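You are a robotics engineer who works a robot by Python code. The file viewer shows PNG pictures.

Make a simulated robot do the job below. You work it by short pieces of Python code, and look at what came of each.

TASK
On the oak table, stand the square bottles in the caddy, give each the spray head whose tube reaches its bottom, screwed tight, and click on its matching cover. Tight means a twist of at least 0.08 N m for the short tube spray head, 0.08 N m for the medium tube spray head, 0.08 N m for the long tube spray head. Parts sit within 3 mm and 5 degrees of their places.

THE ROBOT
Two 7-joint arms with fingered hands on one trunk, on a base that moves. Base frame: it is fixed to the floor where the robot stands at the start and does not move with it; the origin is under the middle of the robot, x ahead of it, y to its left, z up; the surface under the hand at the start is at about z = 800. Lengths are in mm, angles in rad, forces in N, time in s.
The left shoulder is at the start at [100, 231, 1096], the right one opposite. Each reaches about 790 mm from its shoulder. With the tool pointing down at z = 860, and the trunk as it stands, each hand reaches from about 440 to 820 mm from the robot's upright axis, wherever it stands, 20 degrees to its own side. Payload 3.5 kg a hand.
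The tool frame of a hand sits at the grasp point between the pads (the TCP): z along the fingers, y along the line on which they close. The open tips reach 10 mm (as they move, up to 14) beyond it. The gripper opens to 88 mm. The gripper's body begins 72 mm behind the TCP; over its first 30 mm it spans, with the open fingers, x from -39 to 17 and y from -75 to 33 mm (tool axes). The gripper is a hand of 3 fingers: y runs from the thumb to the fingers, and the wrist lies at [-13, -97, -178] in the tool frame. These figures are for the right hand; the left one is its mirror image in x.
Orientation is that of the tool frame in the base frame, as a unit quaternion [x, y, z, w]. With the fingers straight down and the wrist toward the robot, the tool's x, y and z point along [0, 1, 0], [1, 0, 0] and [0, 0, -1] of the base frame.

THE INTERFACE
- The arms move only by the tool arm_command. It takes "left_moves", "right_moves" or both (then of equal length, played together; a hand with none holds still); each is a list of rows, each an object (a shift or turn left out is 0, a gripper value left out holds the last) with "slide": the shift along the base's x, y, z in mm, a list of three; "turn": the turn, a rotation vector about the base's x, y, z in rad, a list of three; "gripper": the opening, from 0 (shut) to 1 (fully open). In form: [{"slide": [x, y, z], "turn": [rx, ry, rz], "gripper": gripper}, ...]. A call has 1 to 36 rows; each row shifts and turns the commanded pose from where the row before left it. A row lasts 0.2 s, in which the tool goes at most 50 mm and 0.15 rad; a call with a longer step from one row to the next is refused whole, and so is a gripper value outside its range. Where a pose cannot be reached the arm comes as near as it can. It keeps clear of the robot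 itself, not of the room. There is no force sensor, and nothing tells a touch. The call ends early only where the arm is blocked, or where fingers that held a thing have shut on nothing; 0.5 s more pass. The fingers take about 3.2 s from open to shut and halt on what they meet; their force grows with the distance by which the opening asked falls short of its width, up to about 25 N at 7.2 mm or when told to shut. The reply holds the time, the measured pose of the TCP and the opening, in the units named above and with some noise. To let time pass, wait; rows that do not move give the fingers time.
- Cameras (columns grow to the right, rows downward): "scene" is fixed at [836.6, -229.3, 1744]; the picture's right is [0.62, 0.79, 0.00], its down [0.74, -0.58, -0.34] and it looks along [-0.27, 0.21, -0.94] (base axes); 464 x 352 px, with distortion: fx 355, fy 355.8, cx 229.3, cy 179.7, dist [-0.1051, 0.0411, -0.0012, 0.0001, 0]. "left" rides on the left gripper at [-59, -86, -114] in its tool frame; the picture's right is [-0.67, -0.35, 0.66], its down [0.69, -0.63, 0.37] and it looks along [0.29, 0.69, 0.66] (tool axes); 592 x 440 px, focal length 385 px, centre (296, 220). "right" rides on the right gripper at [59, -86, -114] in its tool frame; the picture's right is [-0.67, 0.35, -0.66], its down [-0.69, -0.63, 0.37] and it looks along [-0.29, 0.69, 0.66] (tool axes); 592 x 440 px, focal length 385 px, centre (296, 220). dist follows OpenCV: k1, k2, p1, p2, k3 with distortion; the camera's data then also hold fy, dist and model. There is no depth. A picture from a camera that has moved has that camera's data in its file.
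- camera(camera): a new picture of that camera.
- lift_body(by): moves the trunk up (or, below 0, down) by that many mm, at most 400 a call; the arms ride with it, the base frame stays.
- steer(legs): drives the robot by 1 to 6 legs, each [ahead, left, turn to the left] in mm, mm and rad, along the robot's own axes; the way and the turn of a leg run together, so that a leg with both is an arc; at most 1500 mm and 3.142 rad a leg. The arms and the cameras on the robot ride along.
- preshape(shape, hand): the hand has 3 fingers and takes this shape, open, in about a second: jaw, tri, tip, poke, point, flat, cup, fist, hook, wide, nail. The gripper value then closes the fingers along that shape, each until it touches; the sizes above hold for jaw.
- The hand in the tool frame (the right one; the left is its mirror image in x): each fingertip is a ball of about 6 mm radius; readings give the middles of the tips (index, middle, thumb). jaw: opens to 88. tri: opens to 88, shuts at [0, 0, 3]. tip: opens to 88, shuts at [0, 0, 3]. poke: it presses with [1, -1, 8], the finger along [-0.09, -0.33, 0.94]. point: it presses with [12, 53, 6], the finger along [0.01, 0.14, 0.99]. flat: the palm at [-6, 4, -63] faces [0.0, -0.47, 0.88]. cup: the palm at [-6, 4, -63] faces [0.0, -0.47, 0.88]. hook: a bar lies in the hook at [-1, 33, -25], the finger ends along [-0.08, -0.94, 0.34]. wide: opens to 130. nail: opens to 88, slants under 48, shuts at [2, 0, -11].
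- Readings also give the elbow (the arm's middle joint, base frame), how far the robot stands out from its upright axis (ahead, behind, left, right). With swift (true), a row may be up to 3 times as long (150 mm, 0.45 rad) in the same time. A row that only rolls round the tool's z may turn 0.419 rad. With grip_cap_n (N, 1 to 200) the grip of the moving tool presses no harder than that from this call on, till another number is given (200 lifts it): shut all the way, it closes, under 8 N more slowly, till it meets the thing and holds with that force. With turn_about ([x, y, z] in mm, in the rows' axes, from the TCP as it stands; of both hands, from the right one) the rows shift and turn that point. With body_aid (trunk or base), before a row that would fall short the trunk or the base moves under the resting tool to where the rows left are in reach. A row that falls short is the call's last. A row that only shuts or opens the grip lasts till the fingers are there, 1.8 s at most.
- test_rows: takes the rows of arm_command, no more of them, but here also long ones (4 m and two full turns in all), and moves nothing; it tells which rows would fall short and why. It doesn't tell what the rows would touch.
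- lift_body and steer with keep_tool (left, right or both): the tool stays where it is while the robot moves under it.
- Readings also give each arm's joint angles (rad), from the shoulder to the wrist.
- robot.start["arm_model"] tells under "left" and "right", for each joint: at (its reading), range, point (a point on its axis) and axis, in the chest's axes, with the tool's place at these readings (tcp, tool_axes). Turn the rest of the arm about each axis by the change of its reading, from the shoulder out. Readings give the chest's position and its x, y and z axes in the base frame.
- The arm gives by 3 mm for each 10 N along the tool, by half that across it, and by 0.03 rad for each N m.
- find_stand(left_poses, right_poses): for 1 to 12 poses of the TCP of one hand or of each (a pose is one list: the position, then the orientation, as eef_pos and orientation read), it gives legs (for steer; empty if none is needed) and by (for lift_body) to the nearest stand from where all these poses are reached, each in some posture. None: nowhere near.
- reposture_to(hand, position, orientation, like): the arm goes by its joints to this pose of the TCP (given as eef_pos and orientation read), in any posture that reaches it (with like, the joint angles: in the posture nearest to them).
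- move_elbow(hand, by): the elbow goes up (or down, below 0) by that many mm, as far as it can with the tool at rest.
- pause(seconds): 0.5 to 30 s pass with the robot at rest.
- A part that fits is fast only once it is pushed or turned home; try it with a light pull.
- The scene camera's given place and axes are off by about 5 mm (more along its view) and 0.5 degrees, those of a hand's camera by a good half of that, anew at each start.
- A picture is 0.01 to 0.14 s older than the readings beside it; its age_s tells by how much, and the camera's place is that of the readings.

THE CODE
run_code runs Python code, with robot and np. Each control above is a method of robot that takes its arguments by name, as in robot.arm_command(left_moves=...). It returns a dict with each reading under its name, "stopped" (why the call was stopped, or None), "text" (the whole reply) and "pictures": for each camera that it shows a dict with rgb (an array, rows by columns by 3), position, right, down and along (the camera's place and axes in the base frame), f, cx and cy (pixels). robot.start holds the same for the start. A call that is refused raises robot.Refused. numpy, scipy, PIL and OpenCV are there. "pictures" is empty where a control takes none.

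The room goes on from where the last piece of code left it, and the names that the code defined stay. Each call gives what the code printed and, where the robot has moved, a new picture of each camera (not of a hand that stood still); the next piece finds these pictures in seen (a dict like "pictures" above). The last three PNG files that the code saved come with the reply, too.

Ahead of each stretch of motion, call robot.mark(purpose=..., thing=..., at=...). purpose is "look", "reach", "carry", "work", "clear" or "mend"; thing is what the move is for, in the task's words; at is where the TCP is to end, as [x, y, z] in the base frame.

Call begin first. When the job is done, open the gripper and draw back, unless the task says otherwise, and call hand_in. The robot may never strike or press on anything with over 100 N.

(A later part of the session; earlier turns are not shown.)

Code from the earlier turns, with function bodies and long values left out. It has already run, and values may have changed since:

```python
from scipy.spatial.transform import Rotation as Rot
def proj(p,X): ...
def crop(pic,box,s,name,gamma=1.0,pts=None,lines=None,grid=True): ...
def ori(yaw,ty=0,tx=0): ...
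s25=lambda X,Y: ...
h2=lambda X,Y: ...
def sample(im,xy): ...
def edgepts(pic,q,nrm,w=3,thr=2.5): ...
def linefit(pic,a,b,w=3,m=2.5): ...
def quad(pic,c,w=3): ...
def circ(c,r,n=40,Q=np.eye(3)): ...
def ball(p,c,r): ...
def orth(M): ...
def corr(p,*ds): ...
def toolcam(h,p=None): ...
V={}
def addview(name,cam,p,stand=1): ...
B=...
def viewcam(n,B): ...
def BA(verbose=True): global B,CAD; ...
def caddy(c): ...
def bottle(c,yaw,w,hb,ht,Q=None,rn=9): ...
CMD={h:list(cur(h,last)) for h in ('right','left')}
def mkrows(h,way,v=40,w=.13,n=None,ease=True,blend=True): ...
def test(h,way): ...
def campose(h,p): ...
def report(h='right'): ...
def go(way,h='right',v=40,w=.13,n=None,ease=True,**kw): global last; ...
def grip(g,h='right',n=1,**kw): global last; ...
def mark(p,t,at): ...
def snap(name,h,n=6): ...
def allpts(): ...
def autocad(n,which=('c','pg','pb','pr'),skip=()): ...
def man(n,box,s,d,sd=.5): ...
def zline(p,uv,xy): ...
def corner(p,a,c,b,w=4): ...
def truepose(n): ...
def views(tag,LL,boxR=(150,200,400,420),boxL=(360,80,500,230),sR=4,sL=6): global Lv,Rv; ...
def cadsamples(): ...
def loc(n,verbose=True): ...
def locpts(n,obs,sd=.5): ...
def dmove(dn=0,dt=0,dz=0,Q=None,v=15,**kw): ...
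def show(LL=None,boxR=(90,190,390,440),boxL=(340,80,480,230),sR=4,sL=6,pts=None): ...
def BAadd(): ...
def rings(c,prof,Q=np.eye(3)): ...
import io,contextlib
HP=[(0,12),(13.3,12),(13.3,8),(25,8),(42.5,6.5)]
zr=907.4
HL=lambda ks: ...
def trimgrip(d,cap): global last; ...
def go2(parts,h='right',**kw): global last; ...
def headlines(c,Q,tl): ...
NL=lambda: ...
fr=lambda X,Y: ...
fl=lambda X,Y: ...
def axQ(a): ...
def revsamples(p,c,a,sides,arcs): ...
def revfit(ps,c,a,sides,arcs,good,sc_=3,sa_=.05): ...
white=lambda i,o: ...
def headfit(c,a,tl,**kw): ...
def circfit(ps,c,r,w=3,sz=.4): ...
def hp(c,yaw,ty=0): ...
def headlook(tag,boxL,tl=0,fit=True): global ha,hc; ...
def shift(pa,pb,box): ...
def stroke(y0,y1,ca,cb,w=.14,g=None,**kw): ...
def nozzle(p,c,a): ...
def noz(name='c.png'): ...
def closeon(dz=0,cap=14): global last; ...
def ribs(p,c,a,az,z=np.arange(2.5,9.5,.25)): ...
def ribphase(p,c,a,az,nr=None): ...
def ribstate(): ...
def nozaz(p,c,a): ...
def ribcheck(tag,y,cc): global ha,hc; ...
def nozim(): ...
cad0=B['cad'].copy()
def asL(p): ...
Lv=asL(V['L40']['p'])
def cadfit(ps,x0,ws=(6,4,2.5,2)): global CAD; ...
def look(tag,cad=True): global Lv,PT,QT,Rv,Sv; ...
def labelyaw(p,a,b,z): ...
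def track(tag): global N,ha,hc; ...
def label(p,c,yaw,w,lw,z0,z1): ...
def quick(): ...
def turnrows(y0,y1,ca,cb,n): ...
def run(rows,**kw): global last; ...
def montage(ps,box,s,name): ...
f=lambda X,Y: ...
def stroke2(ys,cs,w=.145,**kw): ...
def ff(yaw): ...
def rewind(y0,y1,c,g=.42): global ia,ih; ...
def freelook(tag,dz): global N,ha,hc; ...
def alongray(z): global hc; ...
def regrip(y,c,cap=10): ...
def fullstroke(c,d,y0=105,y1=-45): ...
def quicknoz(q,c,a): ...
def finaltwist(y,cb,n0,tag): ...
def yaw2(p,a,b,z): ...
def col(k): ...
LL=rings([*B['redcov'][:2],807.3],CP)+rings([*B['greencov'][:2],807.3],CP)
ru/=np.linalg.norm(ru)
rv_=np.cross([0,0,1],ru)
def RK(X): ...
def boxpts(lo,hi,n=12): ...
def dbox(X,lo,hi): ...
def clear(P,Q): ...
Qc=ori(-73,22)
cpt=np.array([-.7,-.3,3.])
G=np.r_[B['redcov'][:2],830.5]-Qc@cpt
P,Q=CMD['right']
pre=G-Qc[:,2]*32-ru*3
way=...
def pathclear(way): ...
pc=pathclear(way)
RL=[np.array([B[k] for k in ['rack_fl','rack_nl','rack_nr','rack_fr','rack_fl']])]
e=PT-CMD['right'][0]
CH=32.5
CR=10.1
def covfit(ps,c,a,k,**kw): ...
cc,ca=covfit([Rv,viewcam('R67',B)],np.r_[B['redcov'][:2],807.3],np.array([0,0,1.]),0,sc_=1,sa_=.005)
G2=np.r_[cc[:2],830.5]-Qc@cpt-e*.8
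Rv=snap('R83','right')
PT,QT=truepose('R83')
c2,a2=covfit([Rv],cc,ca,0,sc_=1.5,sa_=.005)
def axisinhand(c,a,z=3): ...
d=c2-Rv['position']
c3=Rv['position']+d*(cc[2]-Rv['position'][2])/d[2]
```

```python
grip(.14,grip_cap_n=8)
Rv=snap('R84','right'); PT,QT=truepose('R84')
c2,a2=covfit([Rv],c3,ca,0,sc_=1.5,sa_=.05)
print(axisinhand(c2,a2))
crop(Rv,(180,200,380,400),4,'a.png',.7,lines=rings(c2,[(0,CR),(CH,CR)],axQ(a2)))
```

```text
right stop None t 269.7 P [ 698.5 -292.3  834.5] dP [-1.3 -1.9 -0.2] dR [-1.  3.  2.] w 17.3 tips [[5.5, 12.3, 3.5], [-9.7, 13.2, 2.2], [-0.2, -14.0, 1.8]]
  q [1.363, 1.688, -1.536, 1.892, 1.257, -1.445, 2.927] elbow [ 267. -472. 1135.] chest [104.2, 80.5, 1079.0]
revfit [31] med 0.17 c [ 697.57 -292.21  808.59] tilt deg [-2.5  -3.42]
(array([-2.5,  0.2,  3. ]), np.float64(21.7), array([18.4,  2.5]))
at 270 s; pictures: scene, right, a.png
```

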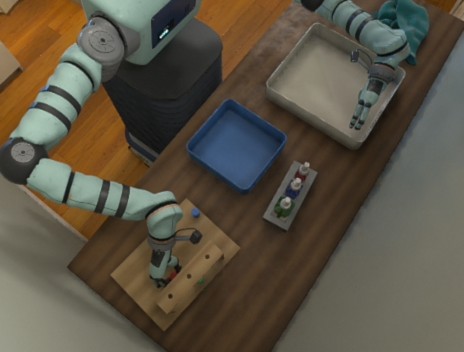

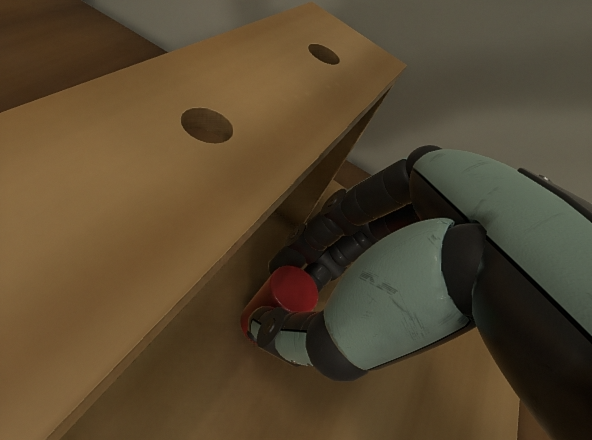

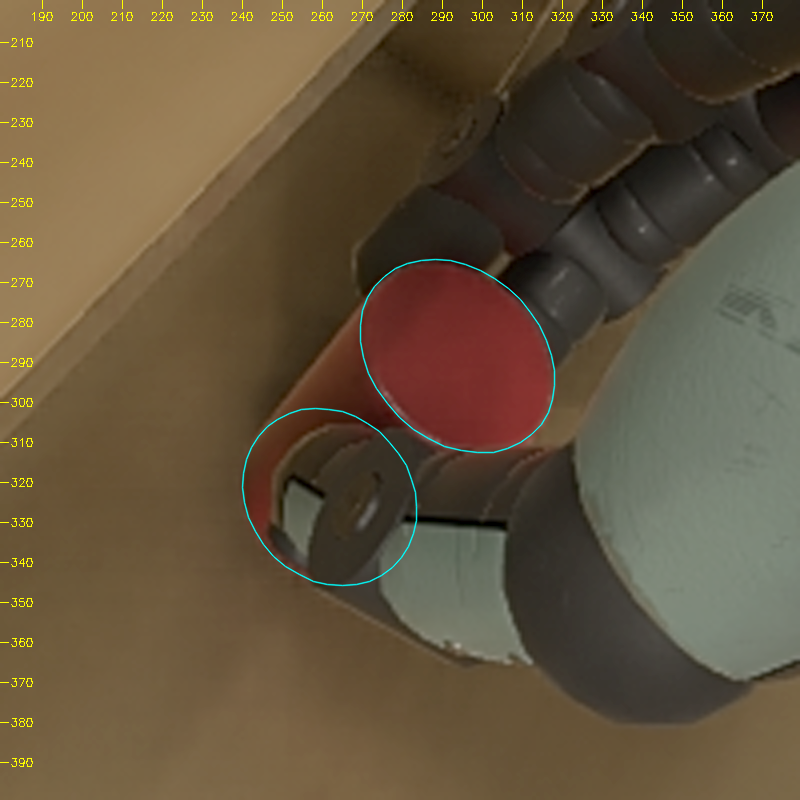

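```python
ih=QT.T@(c2-PT); ia=QT.T@a2
# measure the three heads in earlier stereo pairs
def oldpair(t): return [viewcam('R'+t,B),V['L'+t]['fix']]
HS=[(1,12,12),(15,24,8),(27,41,6.5)]; HA=[(0,11.8,1),(42.3,6.2,-1)]
hr,_=revfit([viewcam('R69',B),viewcam('R77',B),V['L81']['fix']],np.r_[CAD['pr'][:2],870.3],np.array([0,0,1.]),HS,HA,white,sc_=1.5,sa_=.01)
hb,_=revfit([viewcam('R69',B),viewcam('R78',B),viewcam('R81',B),V['L69']['fix']],np.r_[CAD['pb'][:2],886.3],np.array([0,0,1.]),HS,HA,white,sc_=1.5,sa_=.01)
print(hr-CAD['pr'],hb-CAD['pb'])
P,Q=CMD['right']
cA=hr+[0,0,42.5+9]-[.5,-.5,1.5]
way=[(P+[0,0,6]-ru*3,Q),(P-Q[:,2]*90-ru*18,Q),(P-ru*72+rv_*30+[0,0,140],ori(-66,22)),hp(cA+[-15,-70,48],2,20),hp(cA+[0,-8,30],13,20),hp(cA,15,20)]
t=test('right',way+[hp(hr+[0,0,8],15,20)]); pc=pathclear(way); print(t,pc); assert 'every' in t and pc.min()>7
mark('carry','red cover',hp(hr+[0,0,13.3],15,20)[0])
go(way)
look('85')
c2,a2=covfit([Rv,Lv],PT+QT@ih,QT@ia,0,sc_=2,sa_=.08); print(axisinhand(c2,a2))
h2,ha2=revfit([Rv,Lv],hr,np.array([0,0,1.]),HS,HA,white,sc_=1,sa_=.01)
print('cover-head',c2-h2)
show(LL=rings(c2,[(0,CR),(CH,CR)],axQ(a2))+rings(h2,HP),boxR=(140,220,380,420),boxL=(330,60,470,200),sR=4,sL=7)
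```

```text
revfit [85, 100, 74] med 0.26 c [694.16 129.52 869.88] tilt deg [0.32 1.18]
revfit [94, 74, 81, 91] med 0.33 c [714.95  79.45 887.04] tilt deg [-0.36 -0.62]
[-0.577 -0.378 37.811] [-0.128  0.631 54.973]
every row is in reach [12.2 46.5 11.  16.1]
right stop None t 273.7 P [693.5 130.2 943.8] dP [ 0.6 -1.1 -1.4] dR [-1.  3.  1.] w 15.0 tips [[5.0, 10.7, 2.8], [-9.0, 12.4, 2.7], [-0.2, -14.0, 1.8]]
  q [1.625, 1.075, -1.234, 1.763, 1.436, -1.173, 1.635] elbow [ 422. -364. 1112.] chest [104.9, 81.2, 1079.8]
left drift (array([ 0.27, -0.16]), 0.967)
cadfit [-0.09  0.16  0.03] [241, 285] 0.18
caddy moved in all [ -7.4 -11.8   5.2]
loc R85 72 med 0.19 [ 0.2 -0.2  0.8 -0.5 -0.  -0.1]
true [694.665 130.353 943.472] true-cmd [ 1.722 -0.933 -1.736] [-1.  0. -0.]
revfit [63, 77] med 0.25 c [695.06 130.1  918.72] tilt deg [-1.79 -2.78]
(array([-2.2, -0.7,  3. ]), np.float64(21.2), array([15.9, -0.1]))
revfit [77, 97] med 0.24 c [694.58 129.94 869.64] tilt deg [-0.32  0.07]
cover-head [ 0.473  0.161 49.083]
at 274 s; pictures: scene, right, a.png, b.png
```

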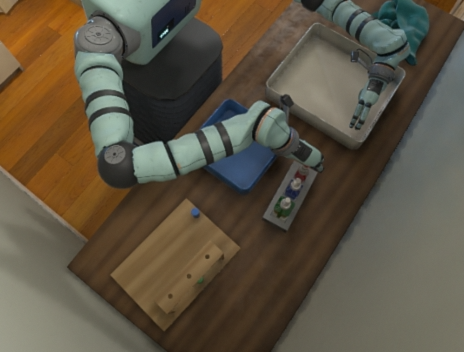

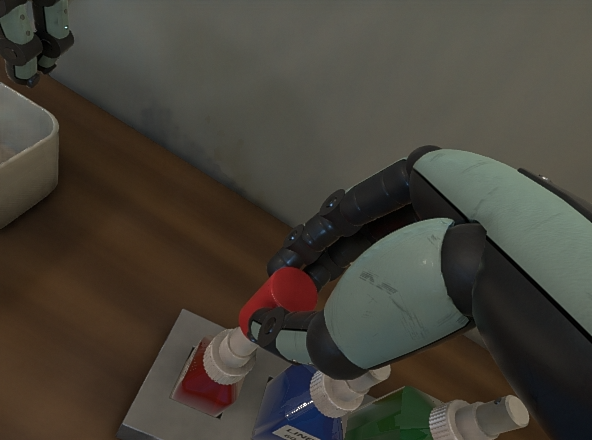

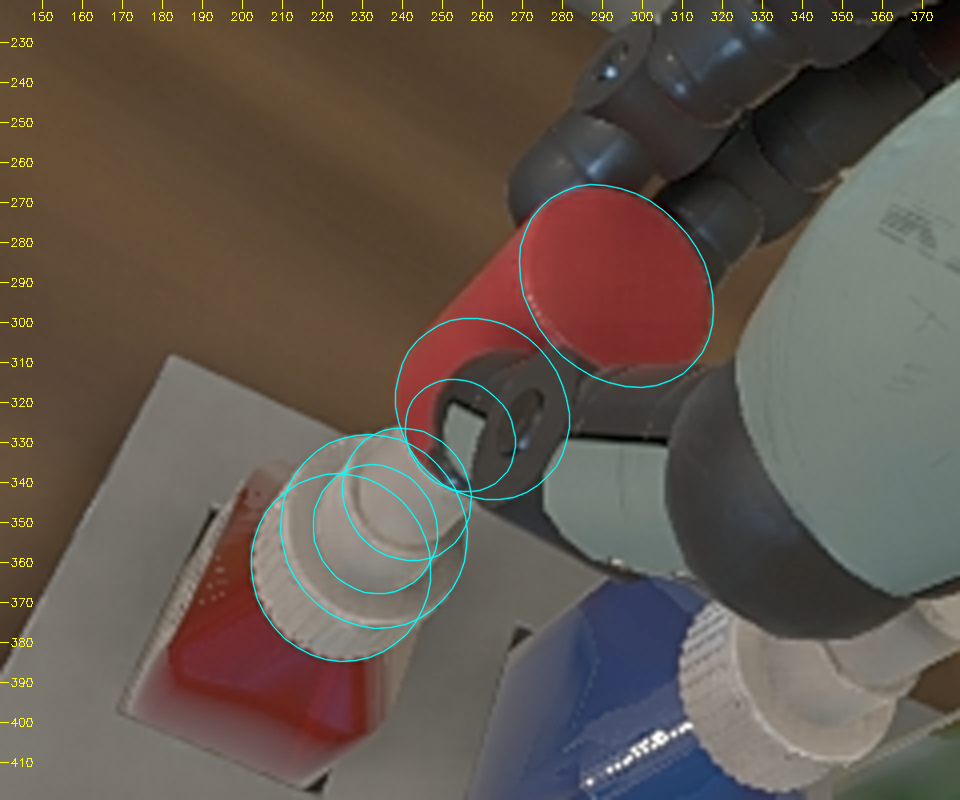

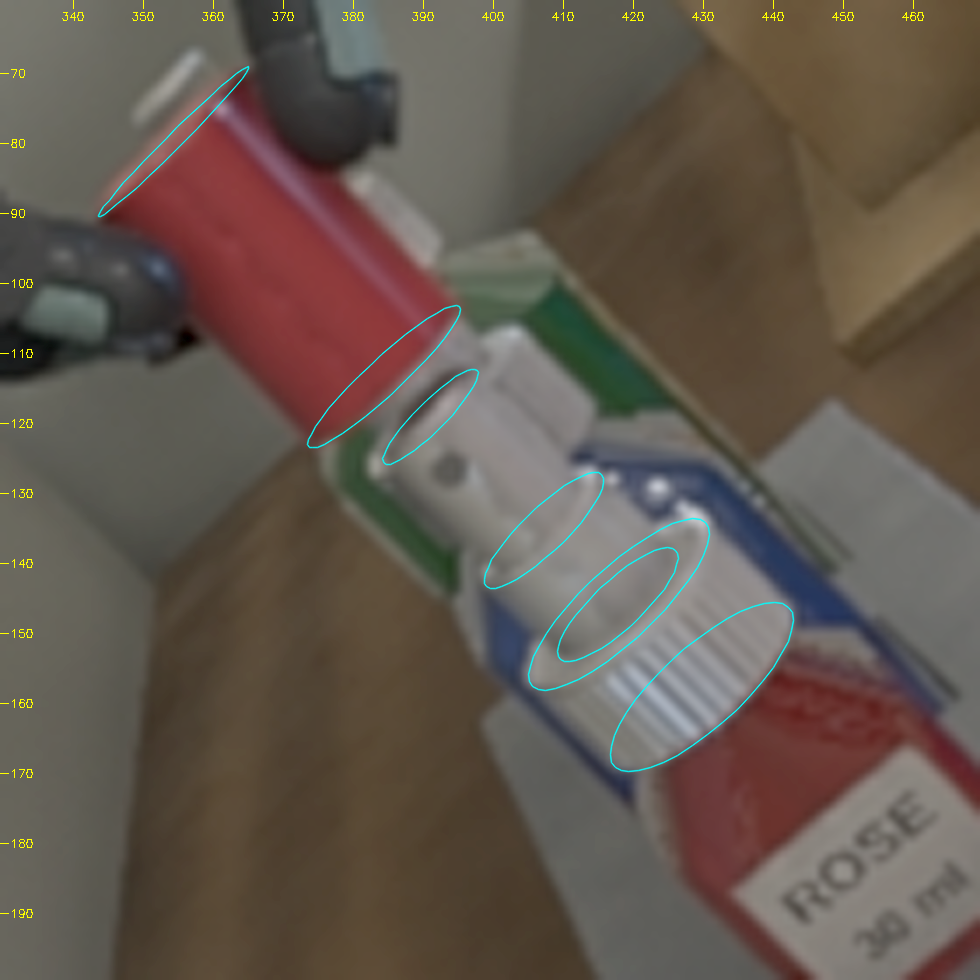

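```python
def covlook(tag,k,hd,boxL,fit_head=True):
    global c2,a2,h2,ha2
    with contextlib.redirect_stdout(io.StringIO()):
        look(tag)
        c2,a2=covfit([Rv,Lv],PT+QT@ih,QT@ia,k,sc_=2,sa_=.05)
        top=min(41,c2[2]-hd[2]-3)
        h2,ha2=revfit([Rv,Lv],hd,np.array([0,0,1.]),[(a,min(b,top),r) for a,b,r in HS if a<top],HA if top>=41 else HA[:1],white,sc_=1,sa_=.01)
    print(tag,'cover-head',(c2-h2).round(1),'head moved',(h2-hd).round(1),'tilt',np.degrees(a2[:2]).round(1),'inhand',axisinhand(c2,a2),'true-cmd',(PT-CMD['right'][0]).round(1),'caddy',(B['cad']-cad0)[:3].round(1))
    LL=rings(c2,[(0,CR),(CH,CR)],axQ(a2))+rings(h2,HP[:2])
    crop(Rv,(140,220,380,420),4,'a.png',.7,lines=LL); crop(Lv,boxL,7,'b.png',.7)
hr=h2.copy(); ih=QT.T@(c2-PT); ia=QT.T@a2; e=PT-CMD['right'][0]
def cp(c,yaw,ty):
    Q=ori(yaw,ty); Q=axQ(Q@ia).T@Q; return np.array(c)-Q@ih,Q
go([cp(hr+[0,0,46]-e,15,17),cp(hr+[0,0,28]-e,15,17)],v=8)
BLr2=(350,80,480,210)
covlook('86',0,hr,BLr2)
```

```text
right stop None t 275.1 P [693.2 133.2 925.7] dP [-0.   0.9  1.6] dR [-3. -1. -4.] w 15.0 tips [[5.0, 10.7, 2.8], [-9.0, 12.4, 2.7], [-0.2, -14.0, 1.8]]
  q [1.625, 1.033, -1.26, 1.721, 1.454, -1.21, 1.634] elbow [ 430. -354. 1106.] chest [104.8, 81.5, 1079.8]
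86 cover-head [ 0.3  1.3 30.2] head moved [ 0.2 -1.2 -0.4] tilt [1.7 0.2] inhand (array([-2.6,  1.1,  3. ]), np.float64(23.5), array([15.6,  1.6])) true-cmd [ 1.1 -0.8  2.4] caddy [ -7.4 -11.9   5.1]
at 275 s; pictures: scene, right, a.png, b.png
```

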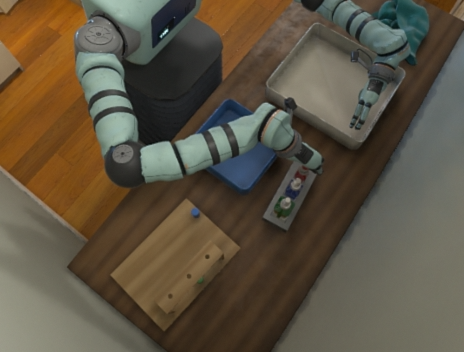

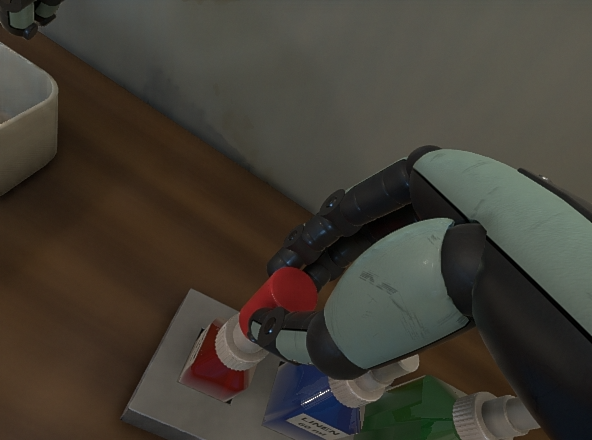

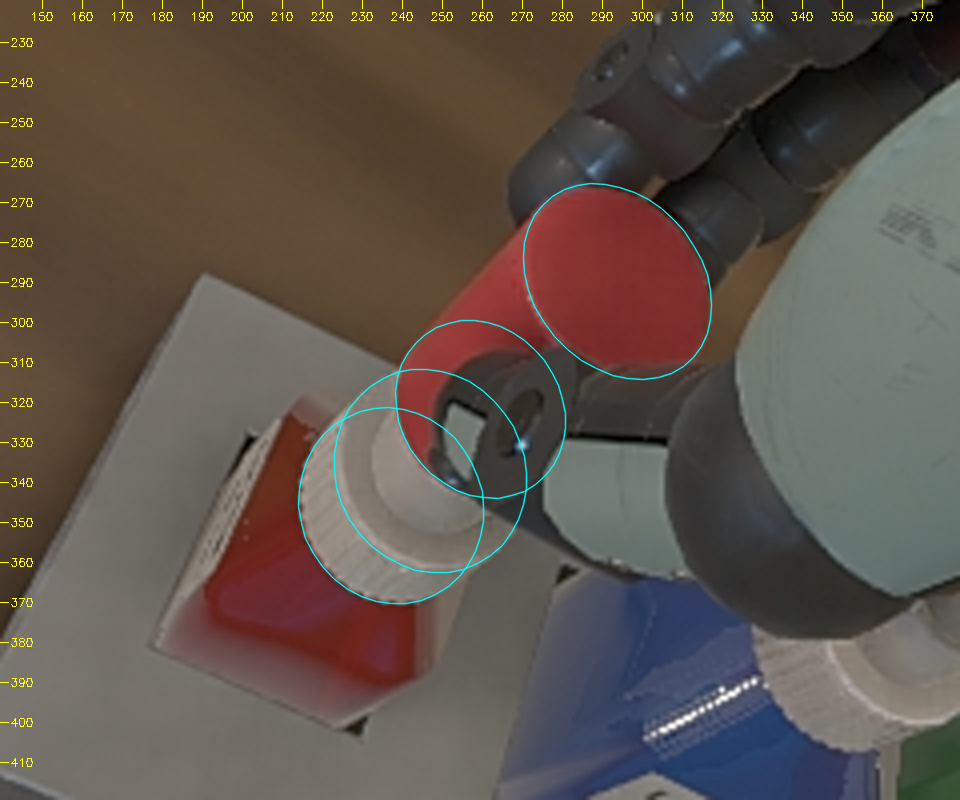

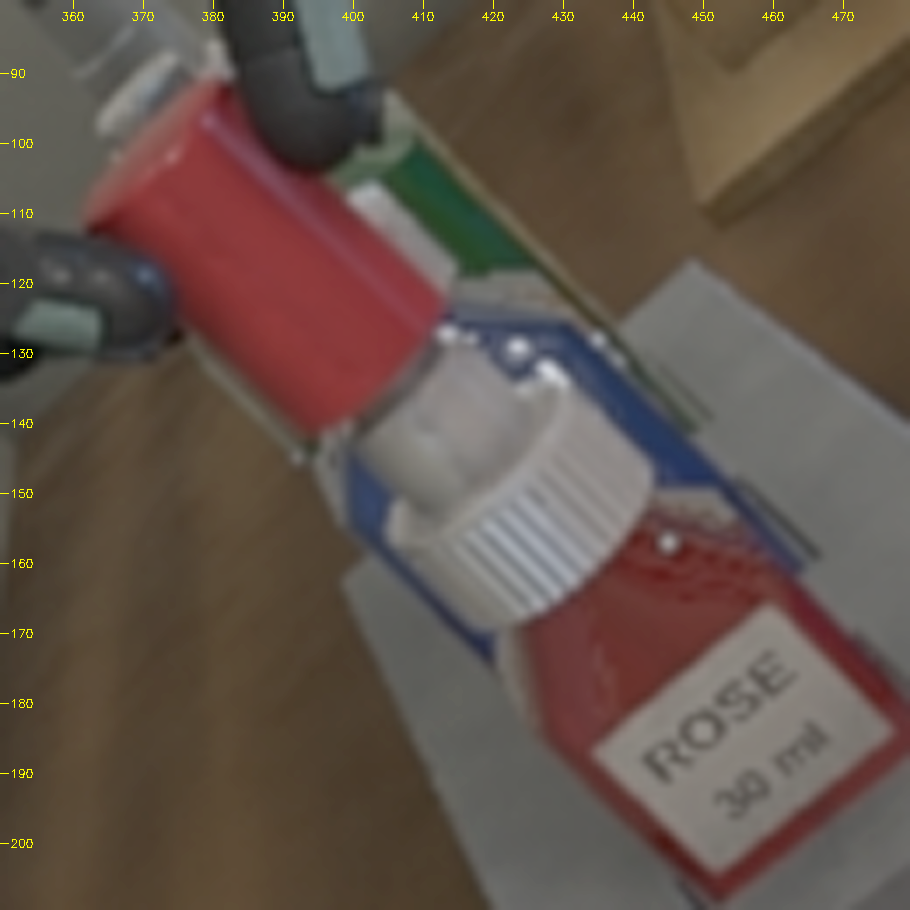

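```python
P,Q=CMD['right']
mark('work','red cover',P+[0,0,-18])
go([(P+[0,-.6,-3],Q),(P+[0,-.6,-18],Q)],v=5)
covlook('87',0,hr,BLr2)
```

```text
right stop None t 276.5 P [693.4 132.7 910.5] dP [0.2 1.  4.4] dR [-3. -1. -4.] w 15.0 tips [[5.0, 10.7, 2.8], [-9.0, 12.4, 2.7], [-0.2, -14.0, 1.8]]
  q [1.593, 1.023, -1.265, 1.719, 1.41, -1.185, 1.637] elbow [ 430. -354. 1097.] chest [102.8, 82.2, 1078.4]
87 cover-head [ 0.3  0.  15.2] head moved [ 0.1 -0.8 -0.4] tilt [0.3 0.6] inhand (array([-2.5,  0.3,  3. ]), np.float64(22.0), array([16.4,  0.5])) true-cmd [ 1.2 -0.9  4. ] caddy [ -7.6 -11.8   5.1]
at 277 s; pictures: scene, right, a.png, b.png
```

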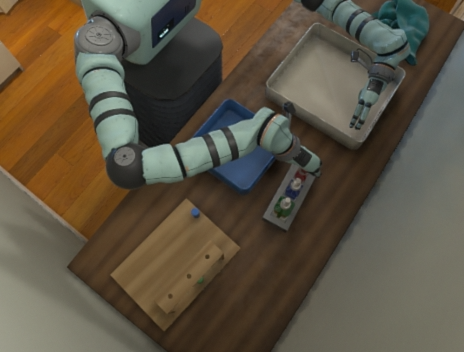

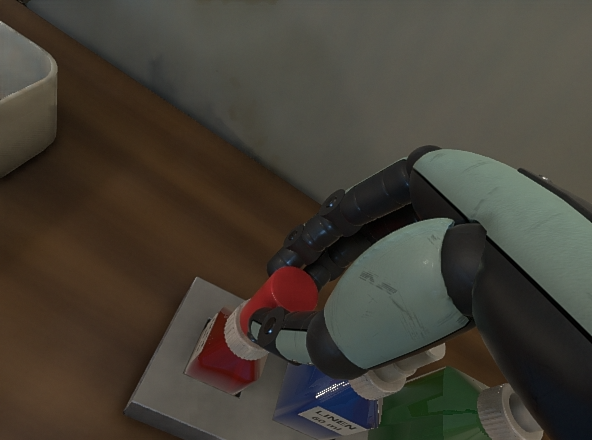

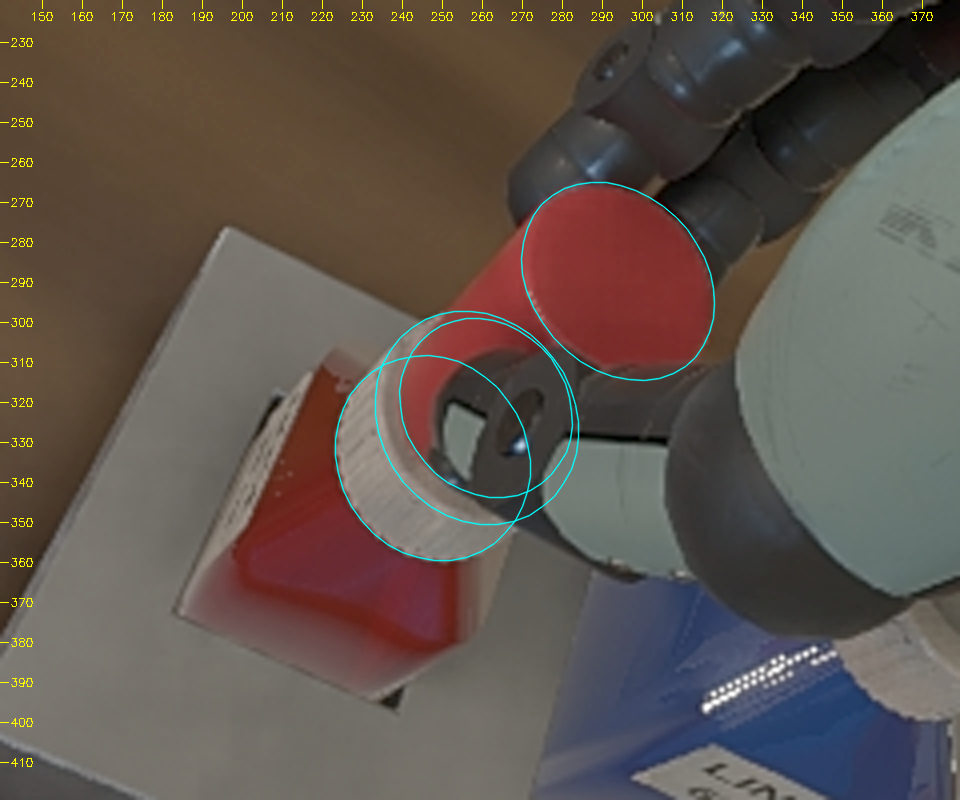

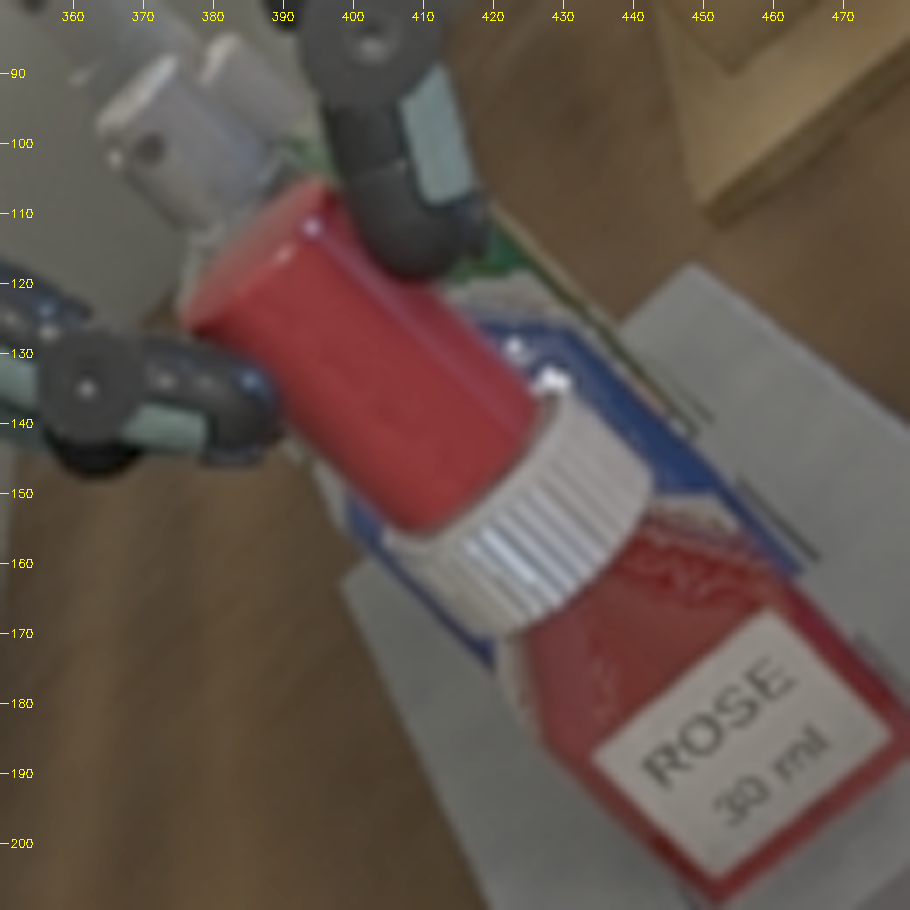

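```python
P,Q=CMD['right']
CMD['right'][0]=P+[0,0,-4]
run([{'gripper':.09},{'slide':[0,0,-2]},{'slide':[0,0,-2]}],grip_cap_n=15)
covlook('88',0,hr,BLr2)
```

```text
right stop None t 277.4 P [693.1 132.5 907.7] dP [-0.1  0.8  5.6] dR [ 2. -2. -5.] w 14.1 tips [[4.8, 10.3, 2.7], [-9.5, 11.8, 3.7], [-0.1, -13.0, 2.0]]
  q [1.587, 1.021, -1.265, 1.719, 1.401, -1.178, 1.637] elbow [ 427. -354. 1091.] chest [101.4, 80.4, 1079.6]
88 cover-head [-0.1 -0.2 14.4] head moved [-0.  -1.  -0.6] tilt [1.1 0.5] inhand (array([-3. ,  0.5,  3. ]), np.float64(21.4), array([16.1,  1.2])) true-cmd [ 0.6 -1.   6.5] caddy [ -7.7 -12.    5. ]
at 277 s; pictures: scene, a.png, b.png
```

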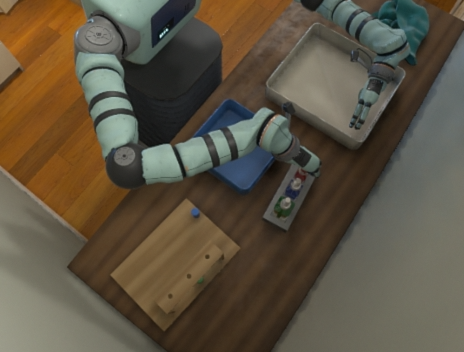

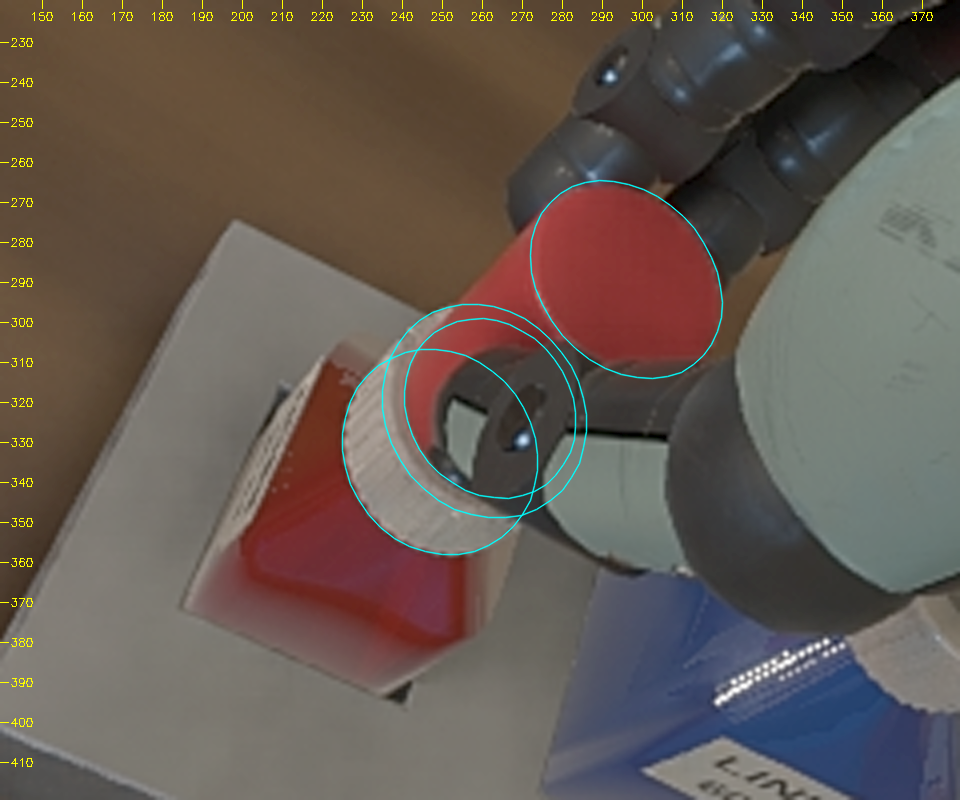

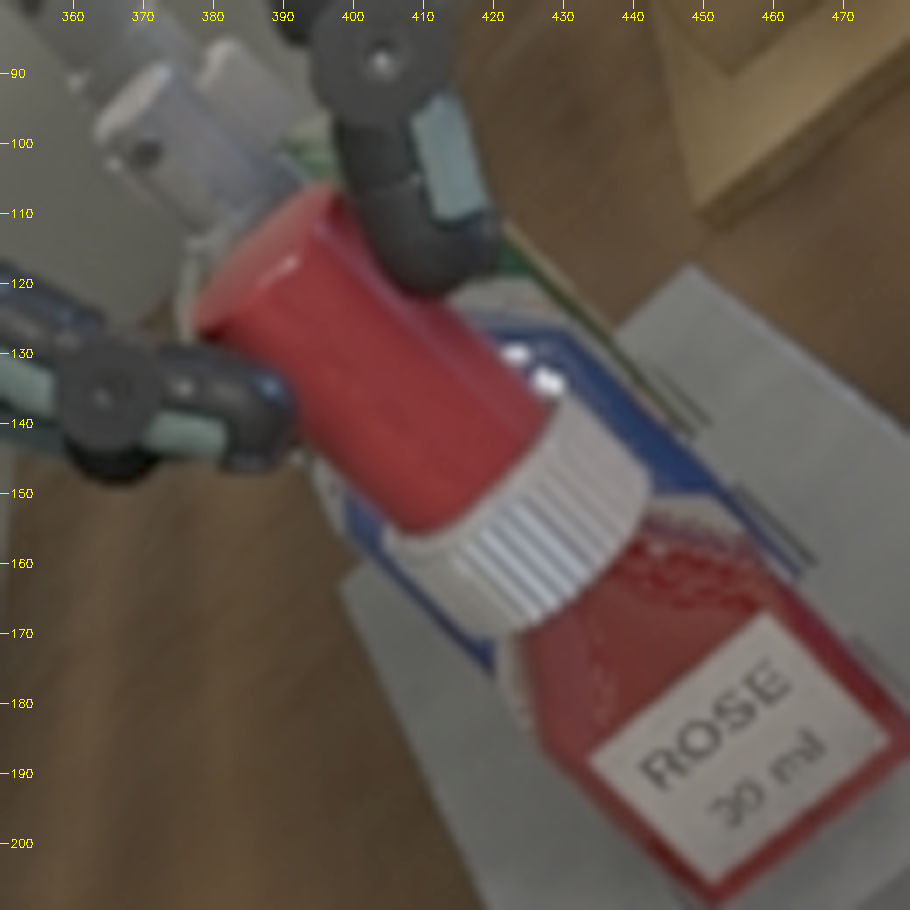

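```python
P,Q=CMD['right']; Pseat=P.copy()
go([(P+[0,0,9],Q)],v=4)
covlook('89',0,hr+[0,0,PT[2]*0+2],BLr2)
montage([V[k]['p'] for k in ('L87','L88','L89')],(370,95,470,215),5,'c.png')
```

```text
right stop None t 278.5 P [693.1 130.9 912.8] dP [-0.1 -0.8  1.7] dR [-0. -0. -5.] w 13.7 tips [[4.8, 10.3, 2.7], [-9.5, 11.8, 3.7], [-0.1, -13.0, 2.0]]
  q [1.597, 1.031, -1.262, 1.73, 1.417, -1.192, 1.641] elbow [ 426. -356. 1097.] chest [104.1, 82.7, 1079.6]
89 cover-head [ 0.2 -0.3 14. ] head moved [-0.5 -1.5  1. ] tilt [ 0.8 -1. ] inhand (array([-3. ,  0.7,  3. ]), np.float64(23.0), array([14.6,  0.6])) true-cmd [ 0.2 -2.1  2.2] caddy [ -7.5 -11.8   5.1]
at 279 s; pictures: scene, right, a.png, b.png, c.png
```

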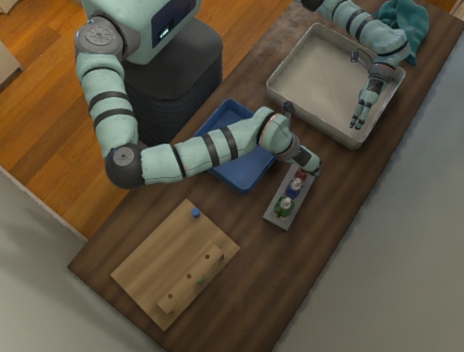

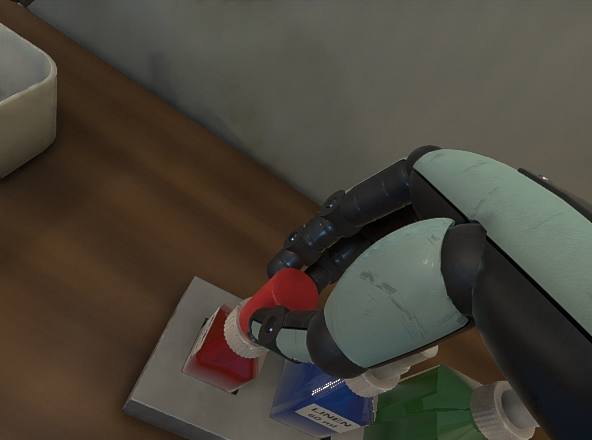

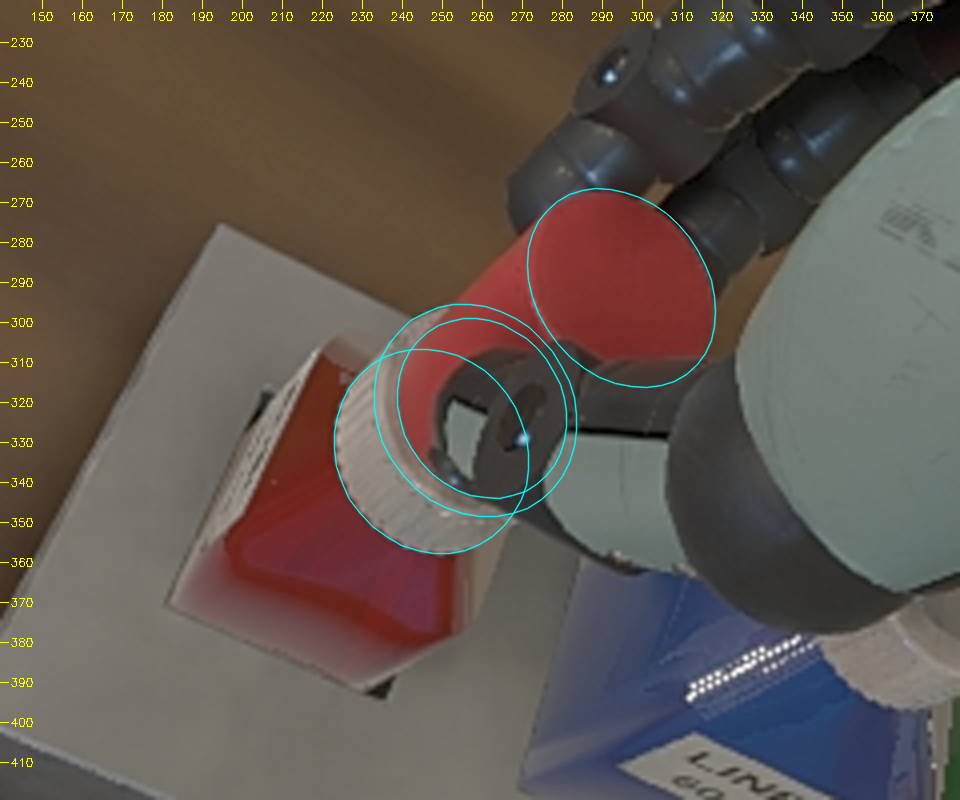

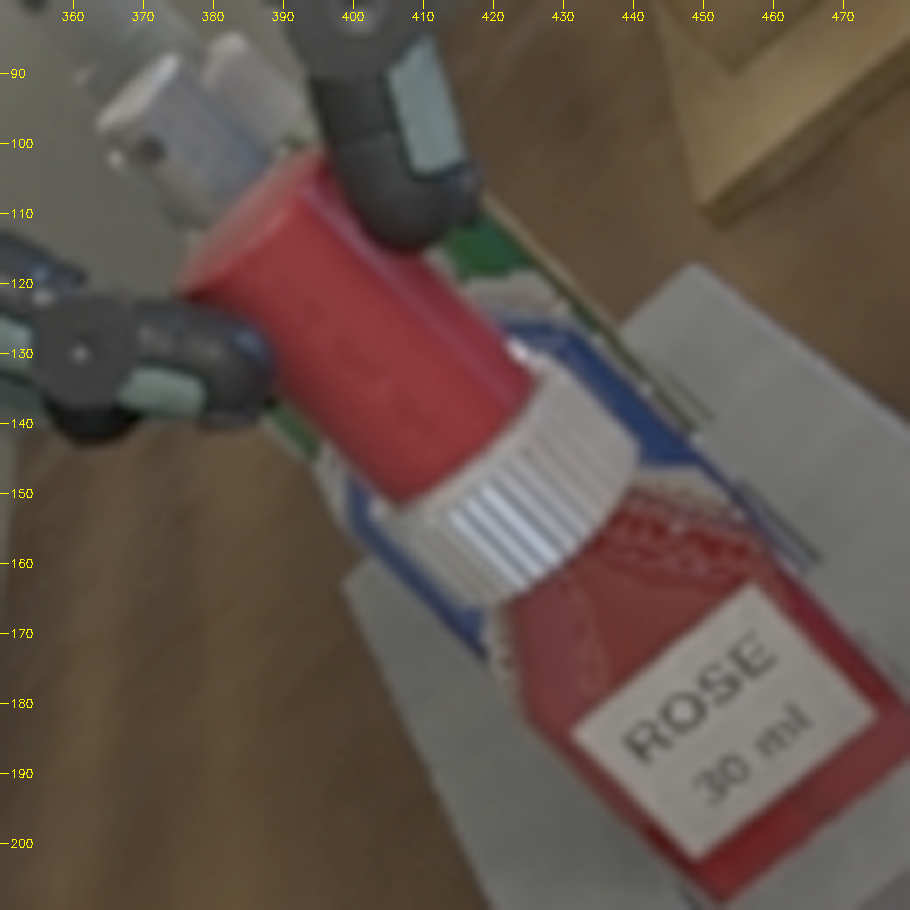

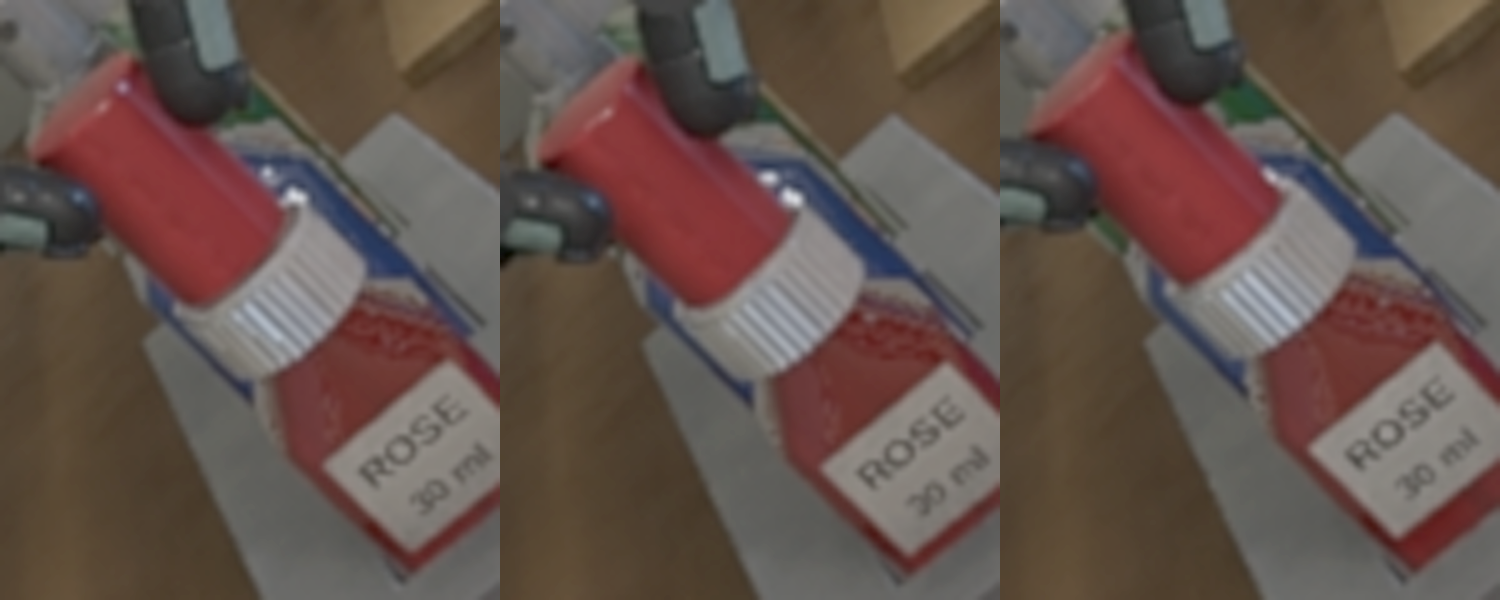

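```python
go([(Pseat+[.3,.3,-2],Q)],v=5)
q=quick()
CMD['right'][0]=CMD['right'][0]+[0,0,4]
run([{'slide':[0,0,4]},{'gripper':.44}])
covlook('90',0,hr,BLr2)
montage([V['L88']['p'],q['left'],V['L90']['p']],(370,95,470,215),5,'c.png')
```

```text
right stop None t 279.7 P [693.2 131.8 906.4] dP [-0.3 -0.2  6.3] dR [ 2. -2. -5.] w 13.7 tips [[4.8, 10.3, 2.7], [-9.7, 12.7, 1.3], [0.2, -14.6, 1.5]]
  q [1.583, 1.021, -1.262, 1.721, 1.396, -1.178, 1.639] elbow [ 429. -356. 1093.] chest [101.6, 82.4, 1079.8]
right stop None t 281.3 P [692.2 133.2 905.2] dP [-1.3  1.2  1.1] dR [-0. -0. -5.] w 38.0 tips [[5.3, 25.3, 3.0], [-9.0, 24.3, 2.7], [0.5, -26.5, 1.6]]
  q [1.583, 1.021, -1.265, 1.726, 1.395, -1.183, 1.646] elbow [ 429. -356. 1093.] chest [104.9, 80.9, 1080.5]
90 cover-head [-0.1 -0.3 14.3] head moved [ 0.1 -0.6 -0.4] tilt [1.3 0.2] inhand (array([-3.1,  1.2,  3. ]), np.float64(18.2), array([15.7,  1.2])) true-cmd [-0.3 -1.1  1.5] caddy [ -7.5 -11.7   5.1]
at 281 s; pictures: scene, right, a.png, b.png, c.png
```

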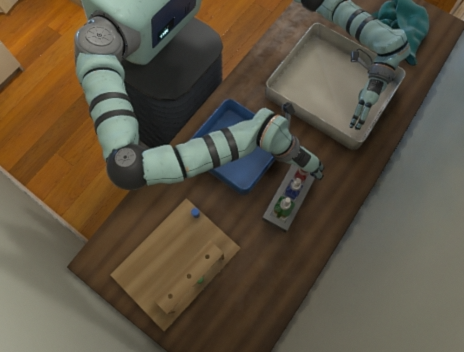

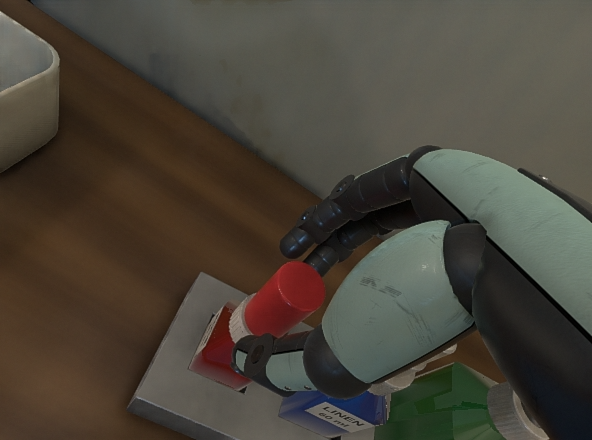

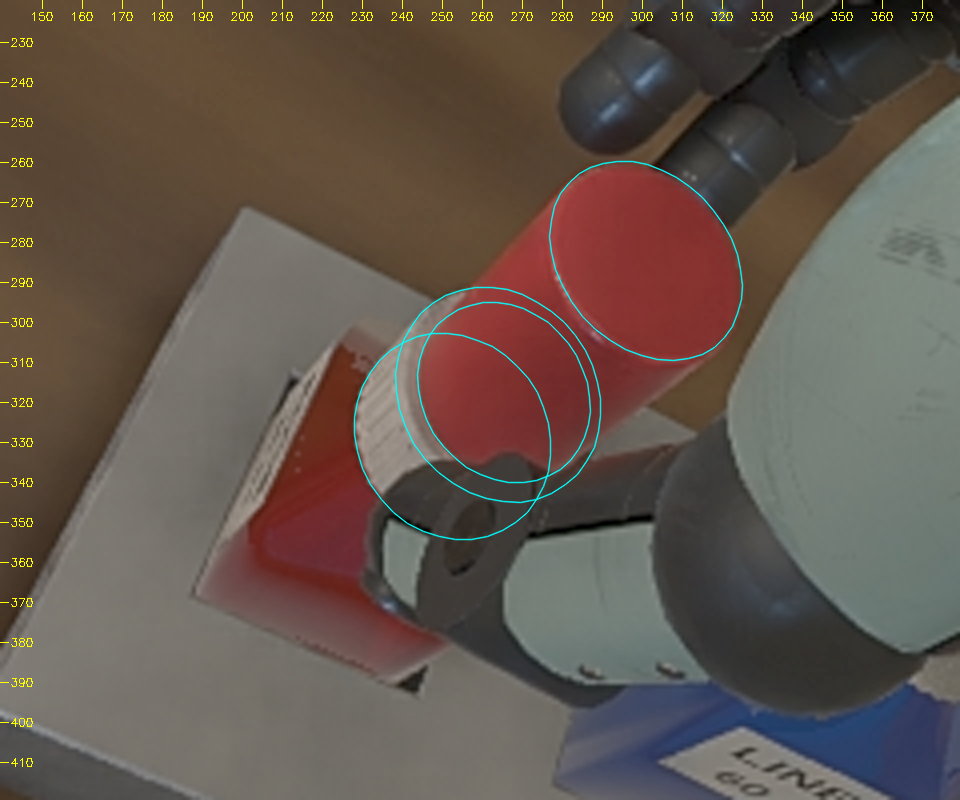

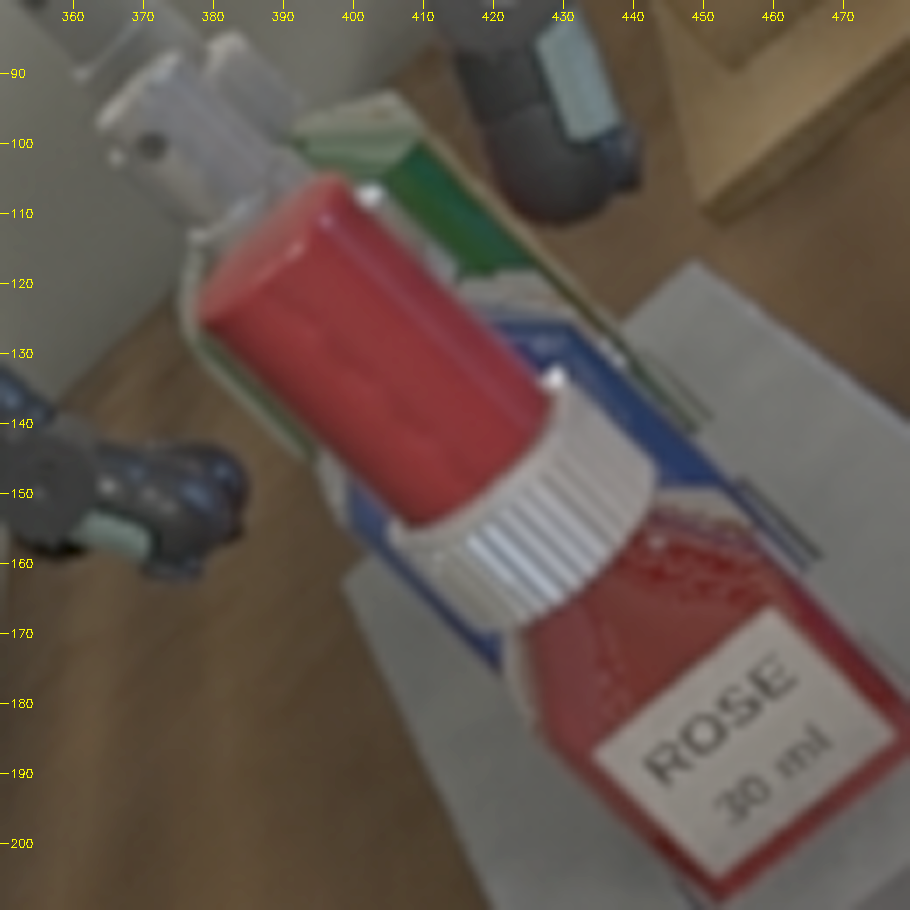

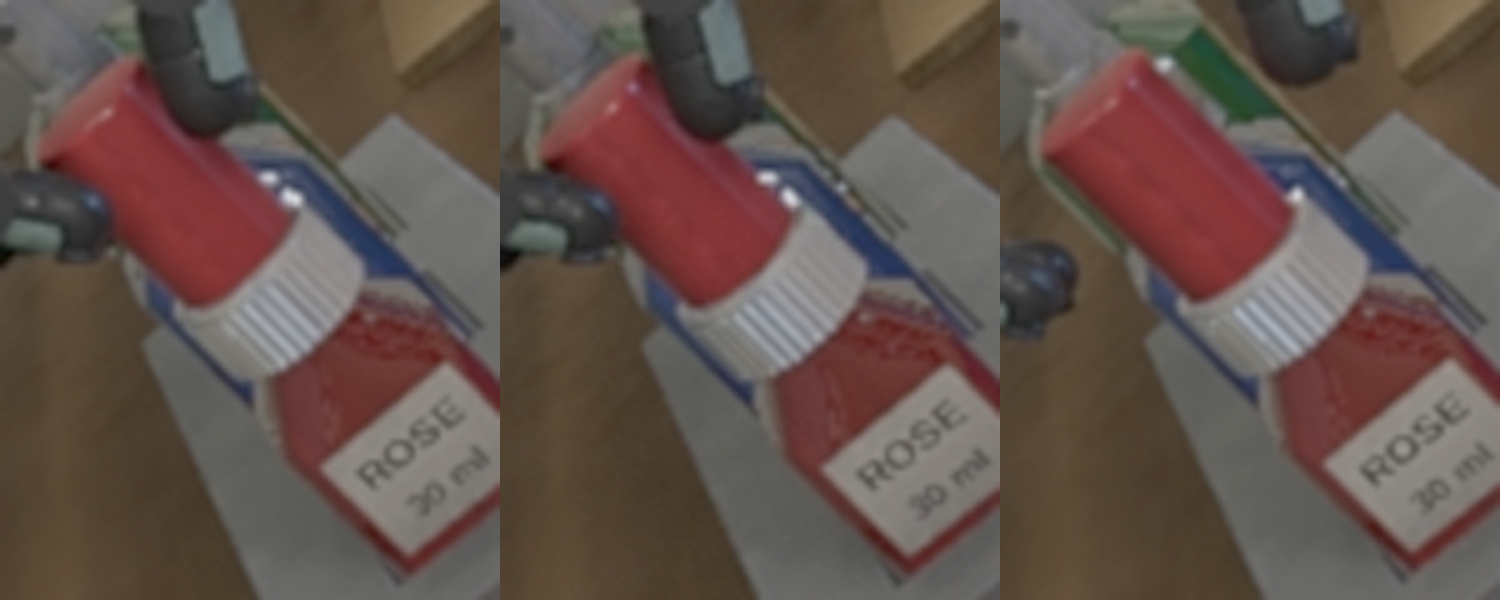

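```python
P,Q=CMD['right']; Qc=ori(15); cpt=np.array([-1.,-.3,3.])
G=np.r_[B['bluecov'][:2],830.5]-Qc@cpt
way=[(P+[0,0,45],Q,.44),(P+[-25,-15,75],ori(15,12),.44),(G+[8,35,90],Qc,.44),(G+[0,0,55],Qc,.44),(G+[0,0,30],Qc,.44)]
t=test('right',way+[(G,Qc)]); pc=pathclear(way); print(t,pc); assert 'every' in t and pc.min()>10
mark('reach','blue cover',G)
go(way)
Rv=snap('R91','right'); PT,QT=truepose('R91')
cc,ca=covfit([Rv],np.r_[B['bluecov'][:2],807.8],np.array([0,0,1.]),2,sc_=1.5,sa_=.005)
d=cc-Rv['position']; c3=Rv['position']+d*(807.8-Rv['position'][2])/d[2]; e=PT-CMD['right'][0]; print(c3,e,axisinhand(c3,ca))
crop(Rv,(140,220,380,420),4,'a.png',.7,lines=rings(cc,[(0,CR),(CH,CR)]))
```

```text
every row is in reach [ 41.8  41.8 187.4  47.5]
right stop None t 284.2 P [ 599.1 -151.8  864.4] dP [-0.   1.   0.9] dR [ 0. -3. -2.] w 38.2 tips [[5.3, 25.3, 3.0], [-9.0, 24.3, 2.7], [0.5, -26.5, 1.6]]
  q [1.253, 1.88, -1.319, 2.302, 1.183, -0.88, 1.375] elbow [ 215. -476. 1160.] chest [103.3, 80.6, 1080.1]
revfit [101] med 0.15 c [ 598.09 -154.44  807.65] tilt deg [-0.12 -0.1 ]
[ 598.009 -154.407  807.8  ] [-0.268 -0.851 -0.161] (array([-0.6, -1.2,  3. ]), np.float64(52.5), array([-0.,  0.]))
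at 284 s; pictures: scene, right, a.png
```

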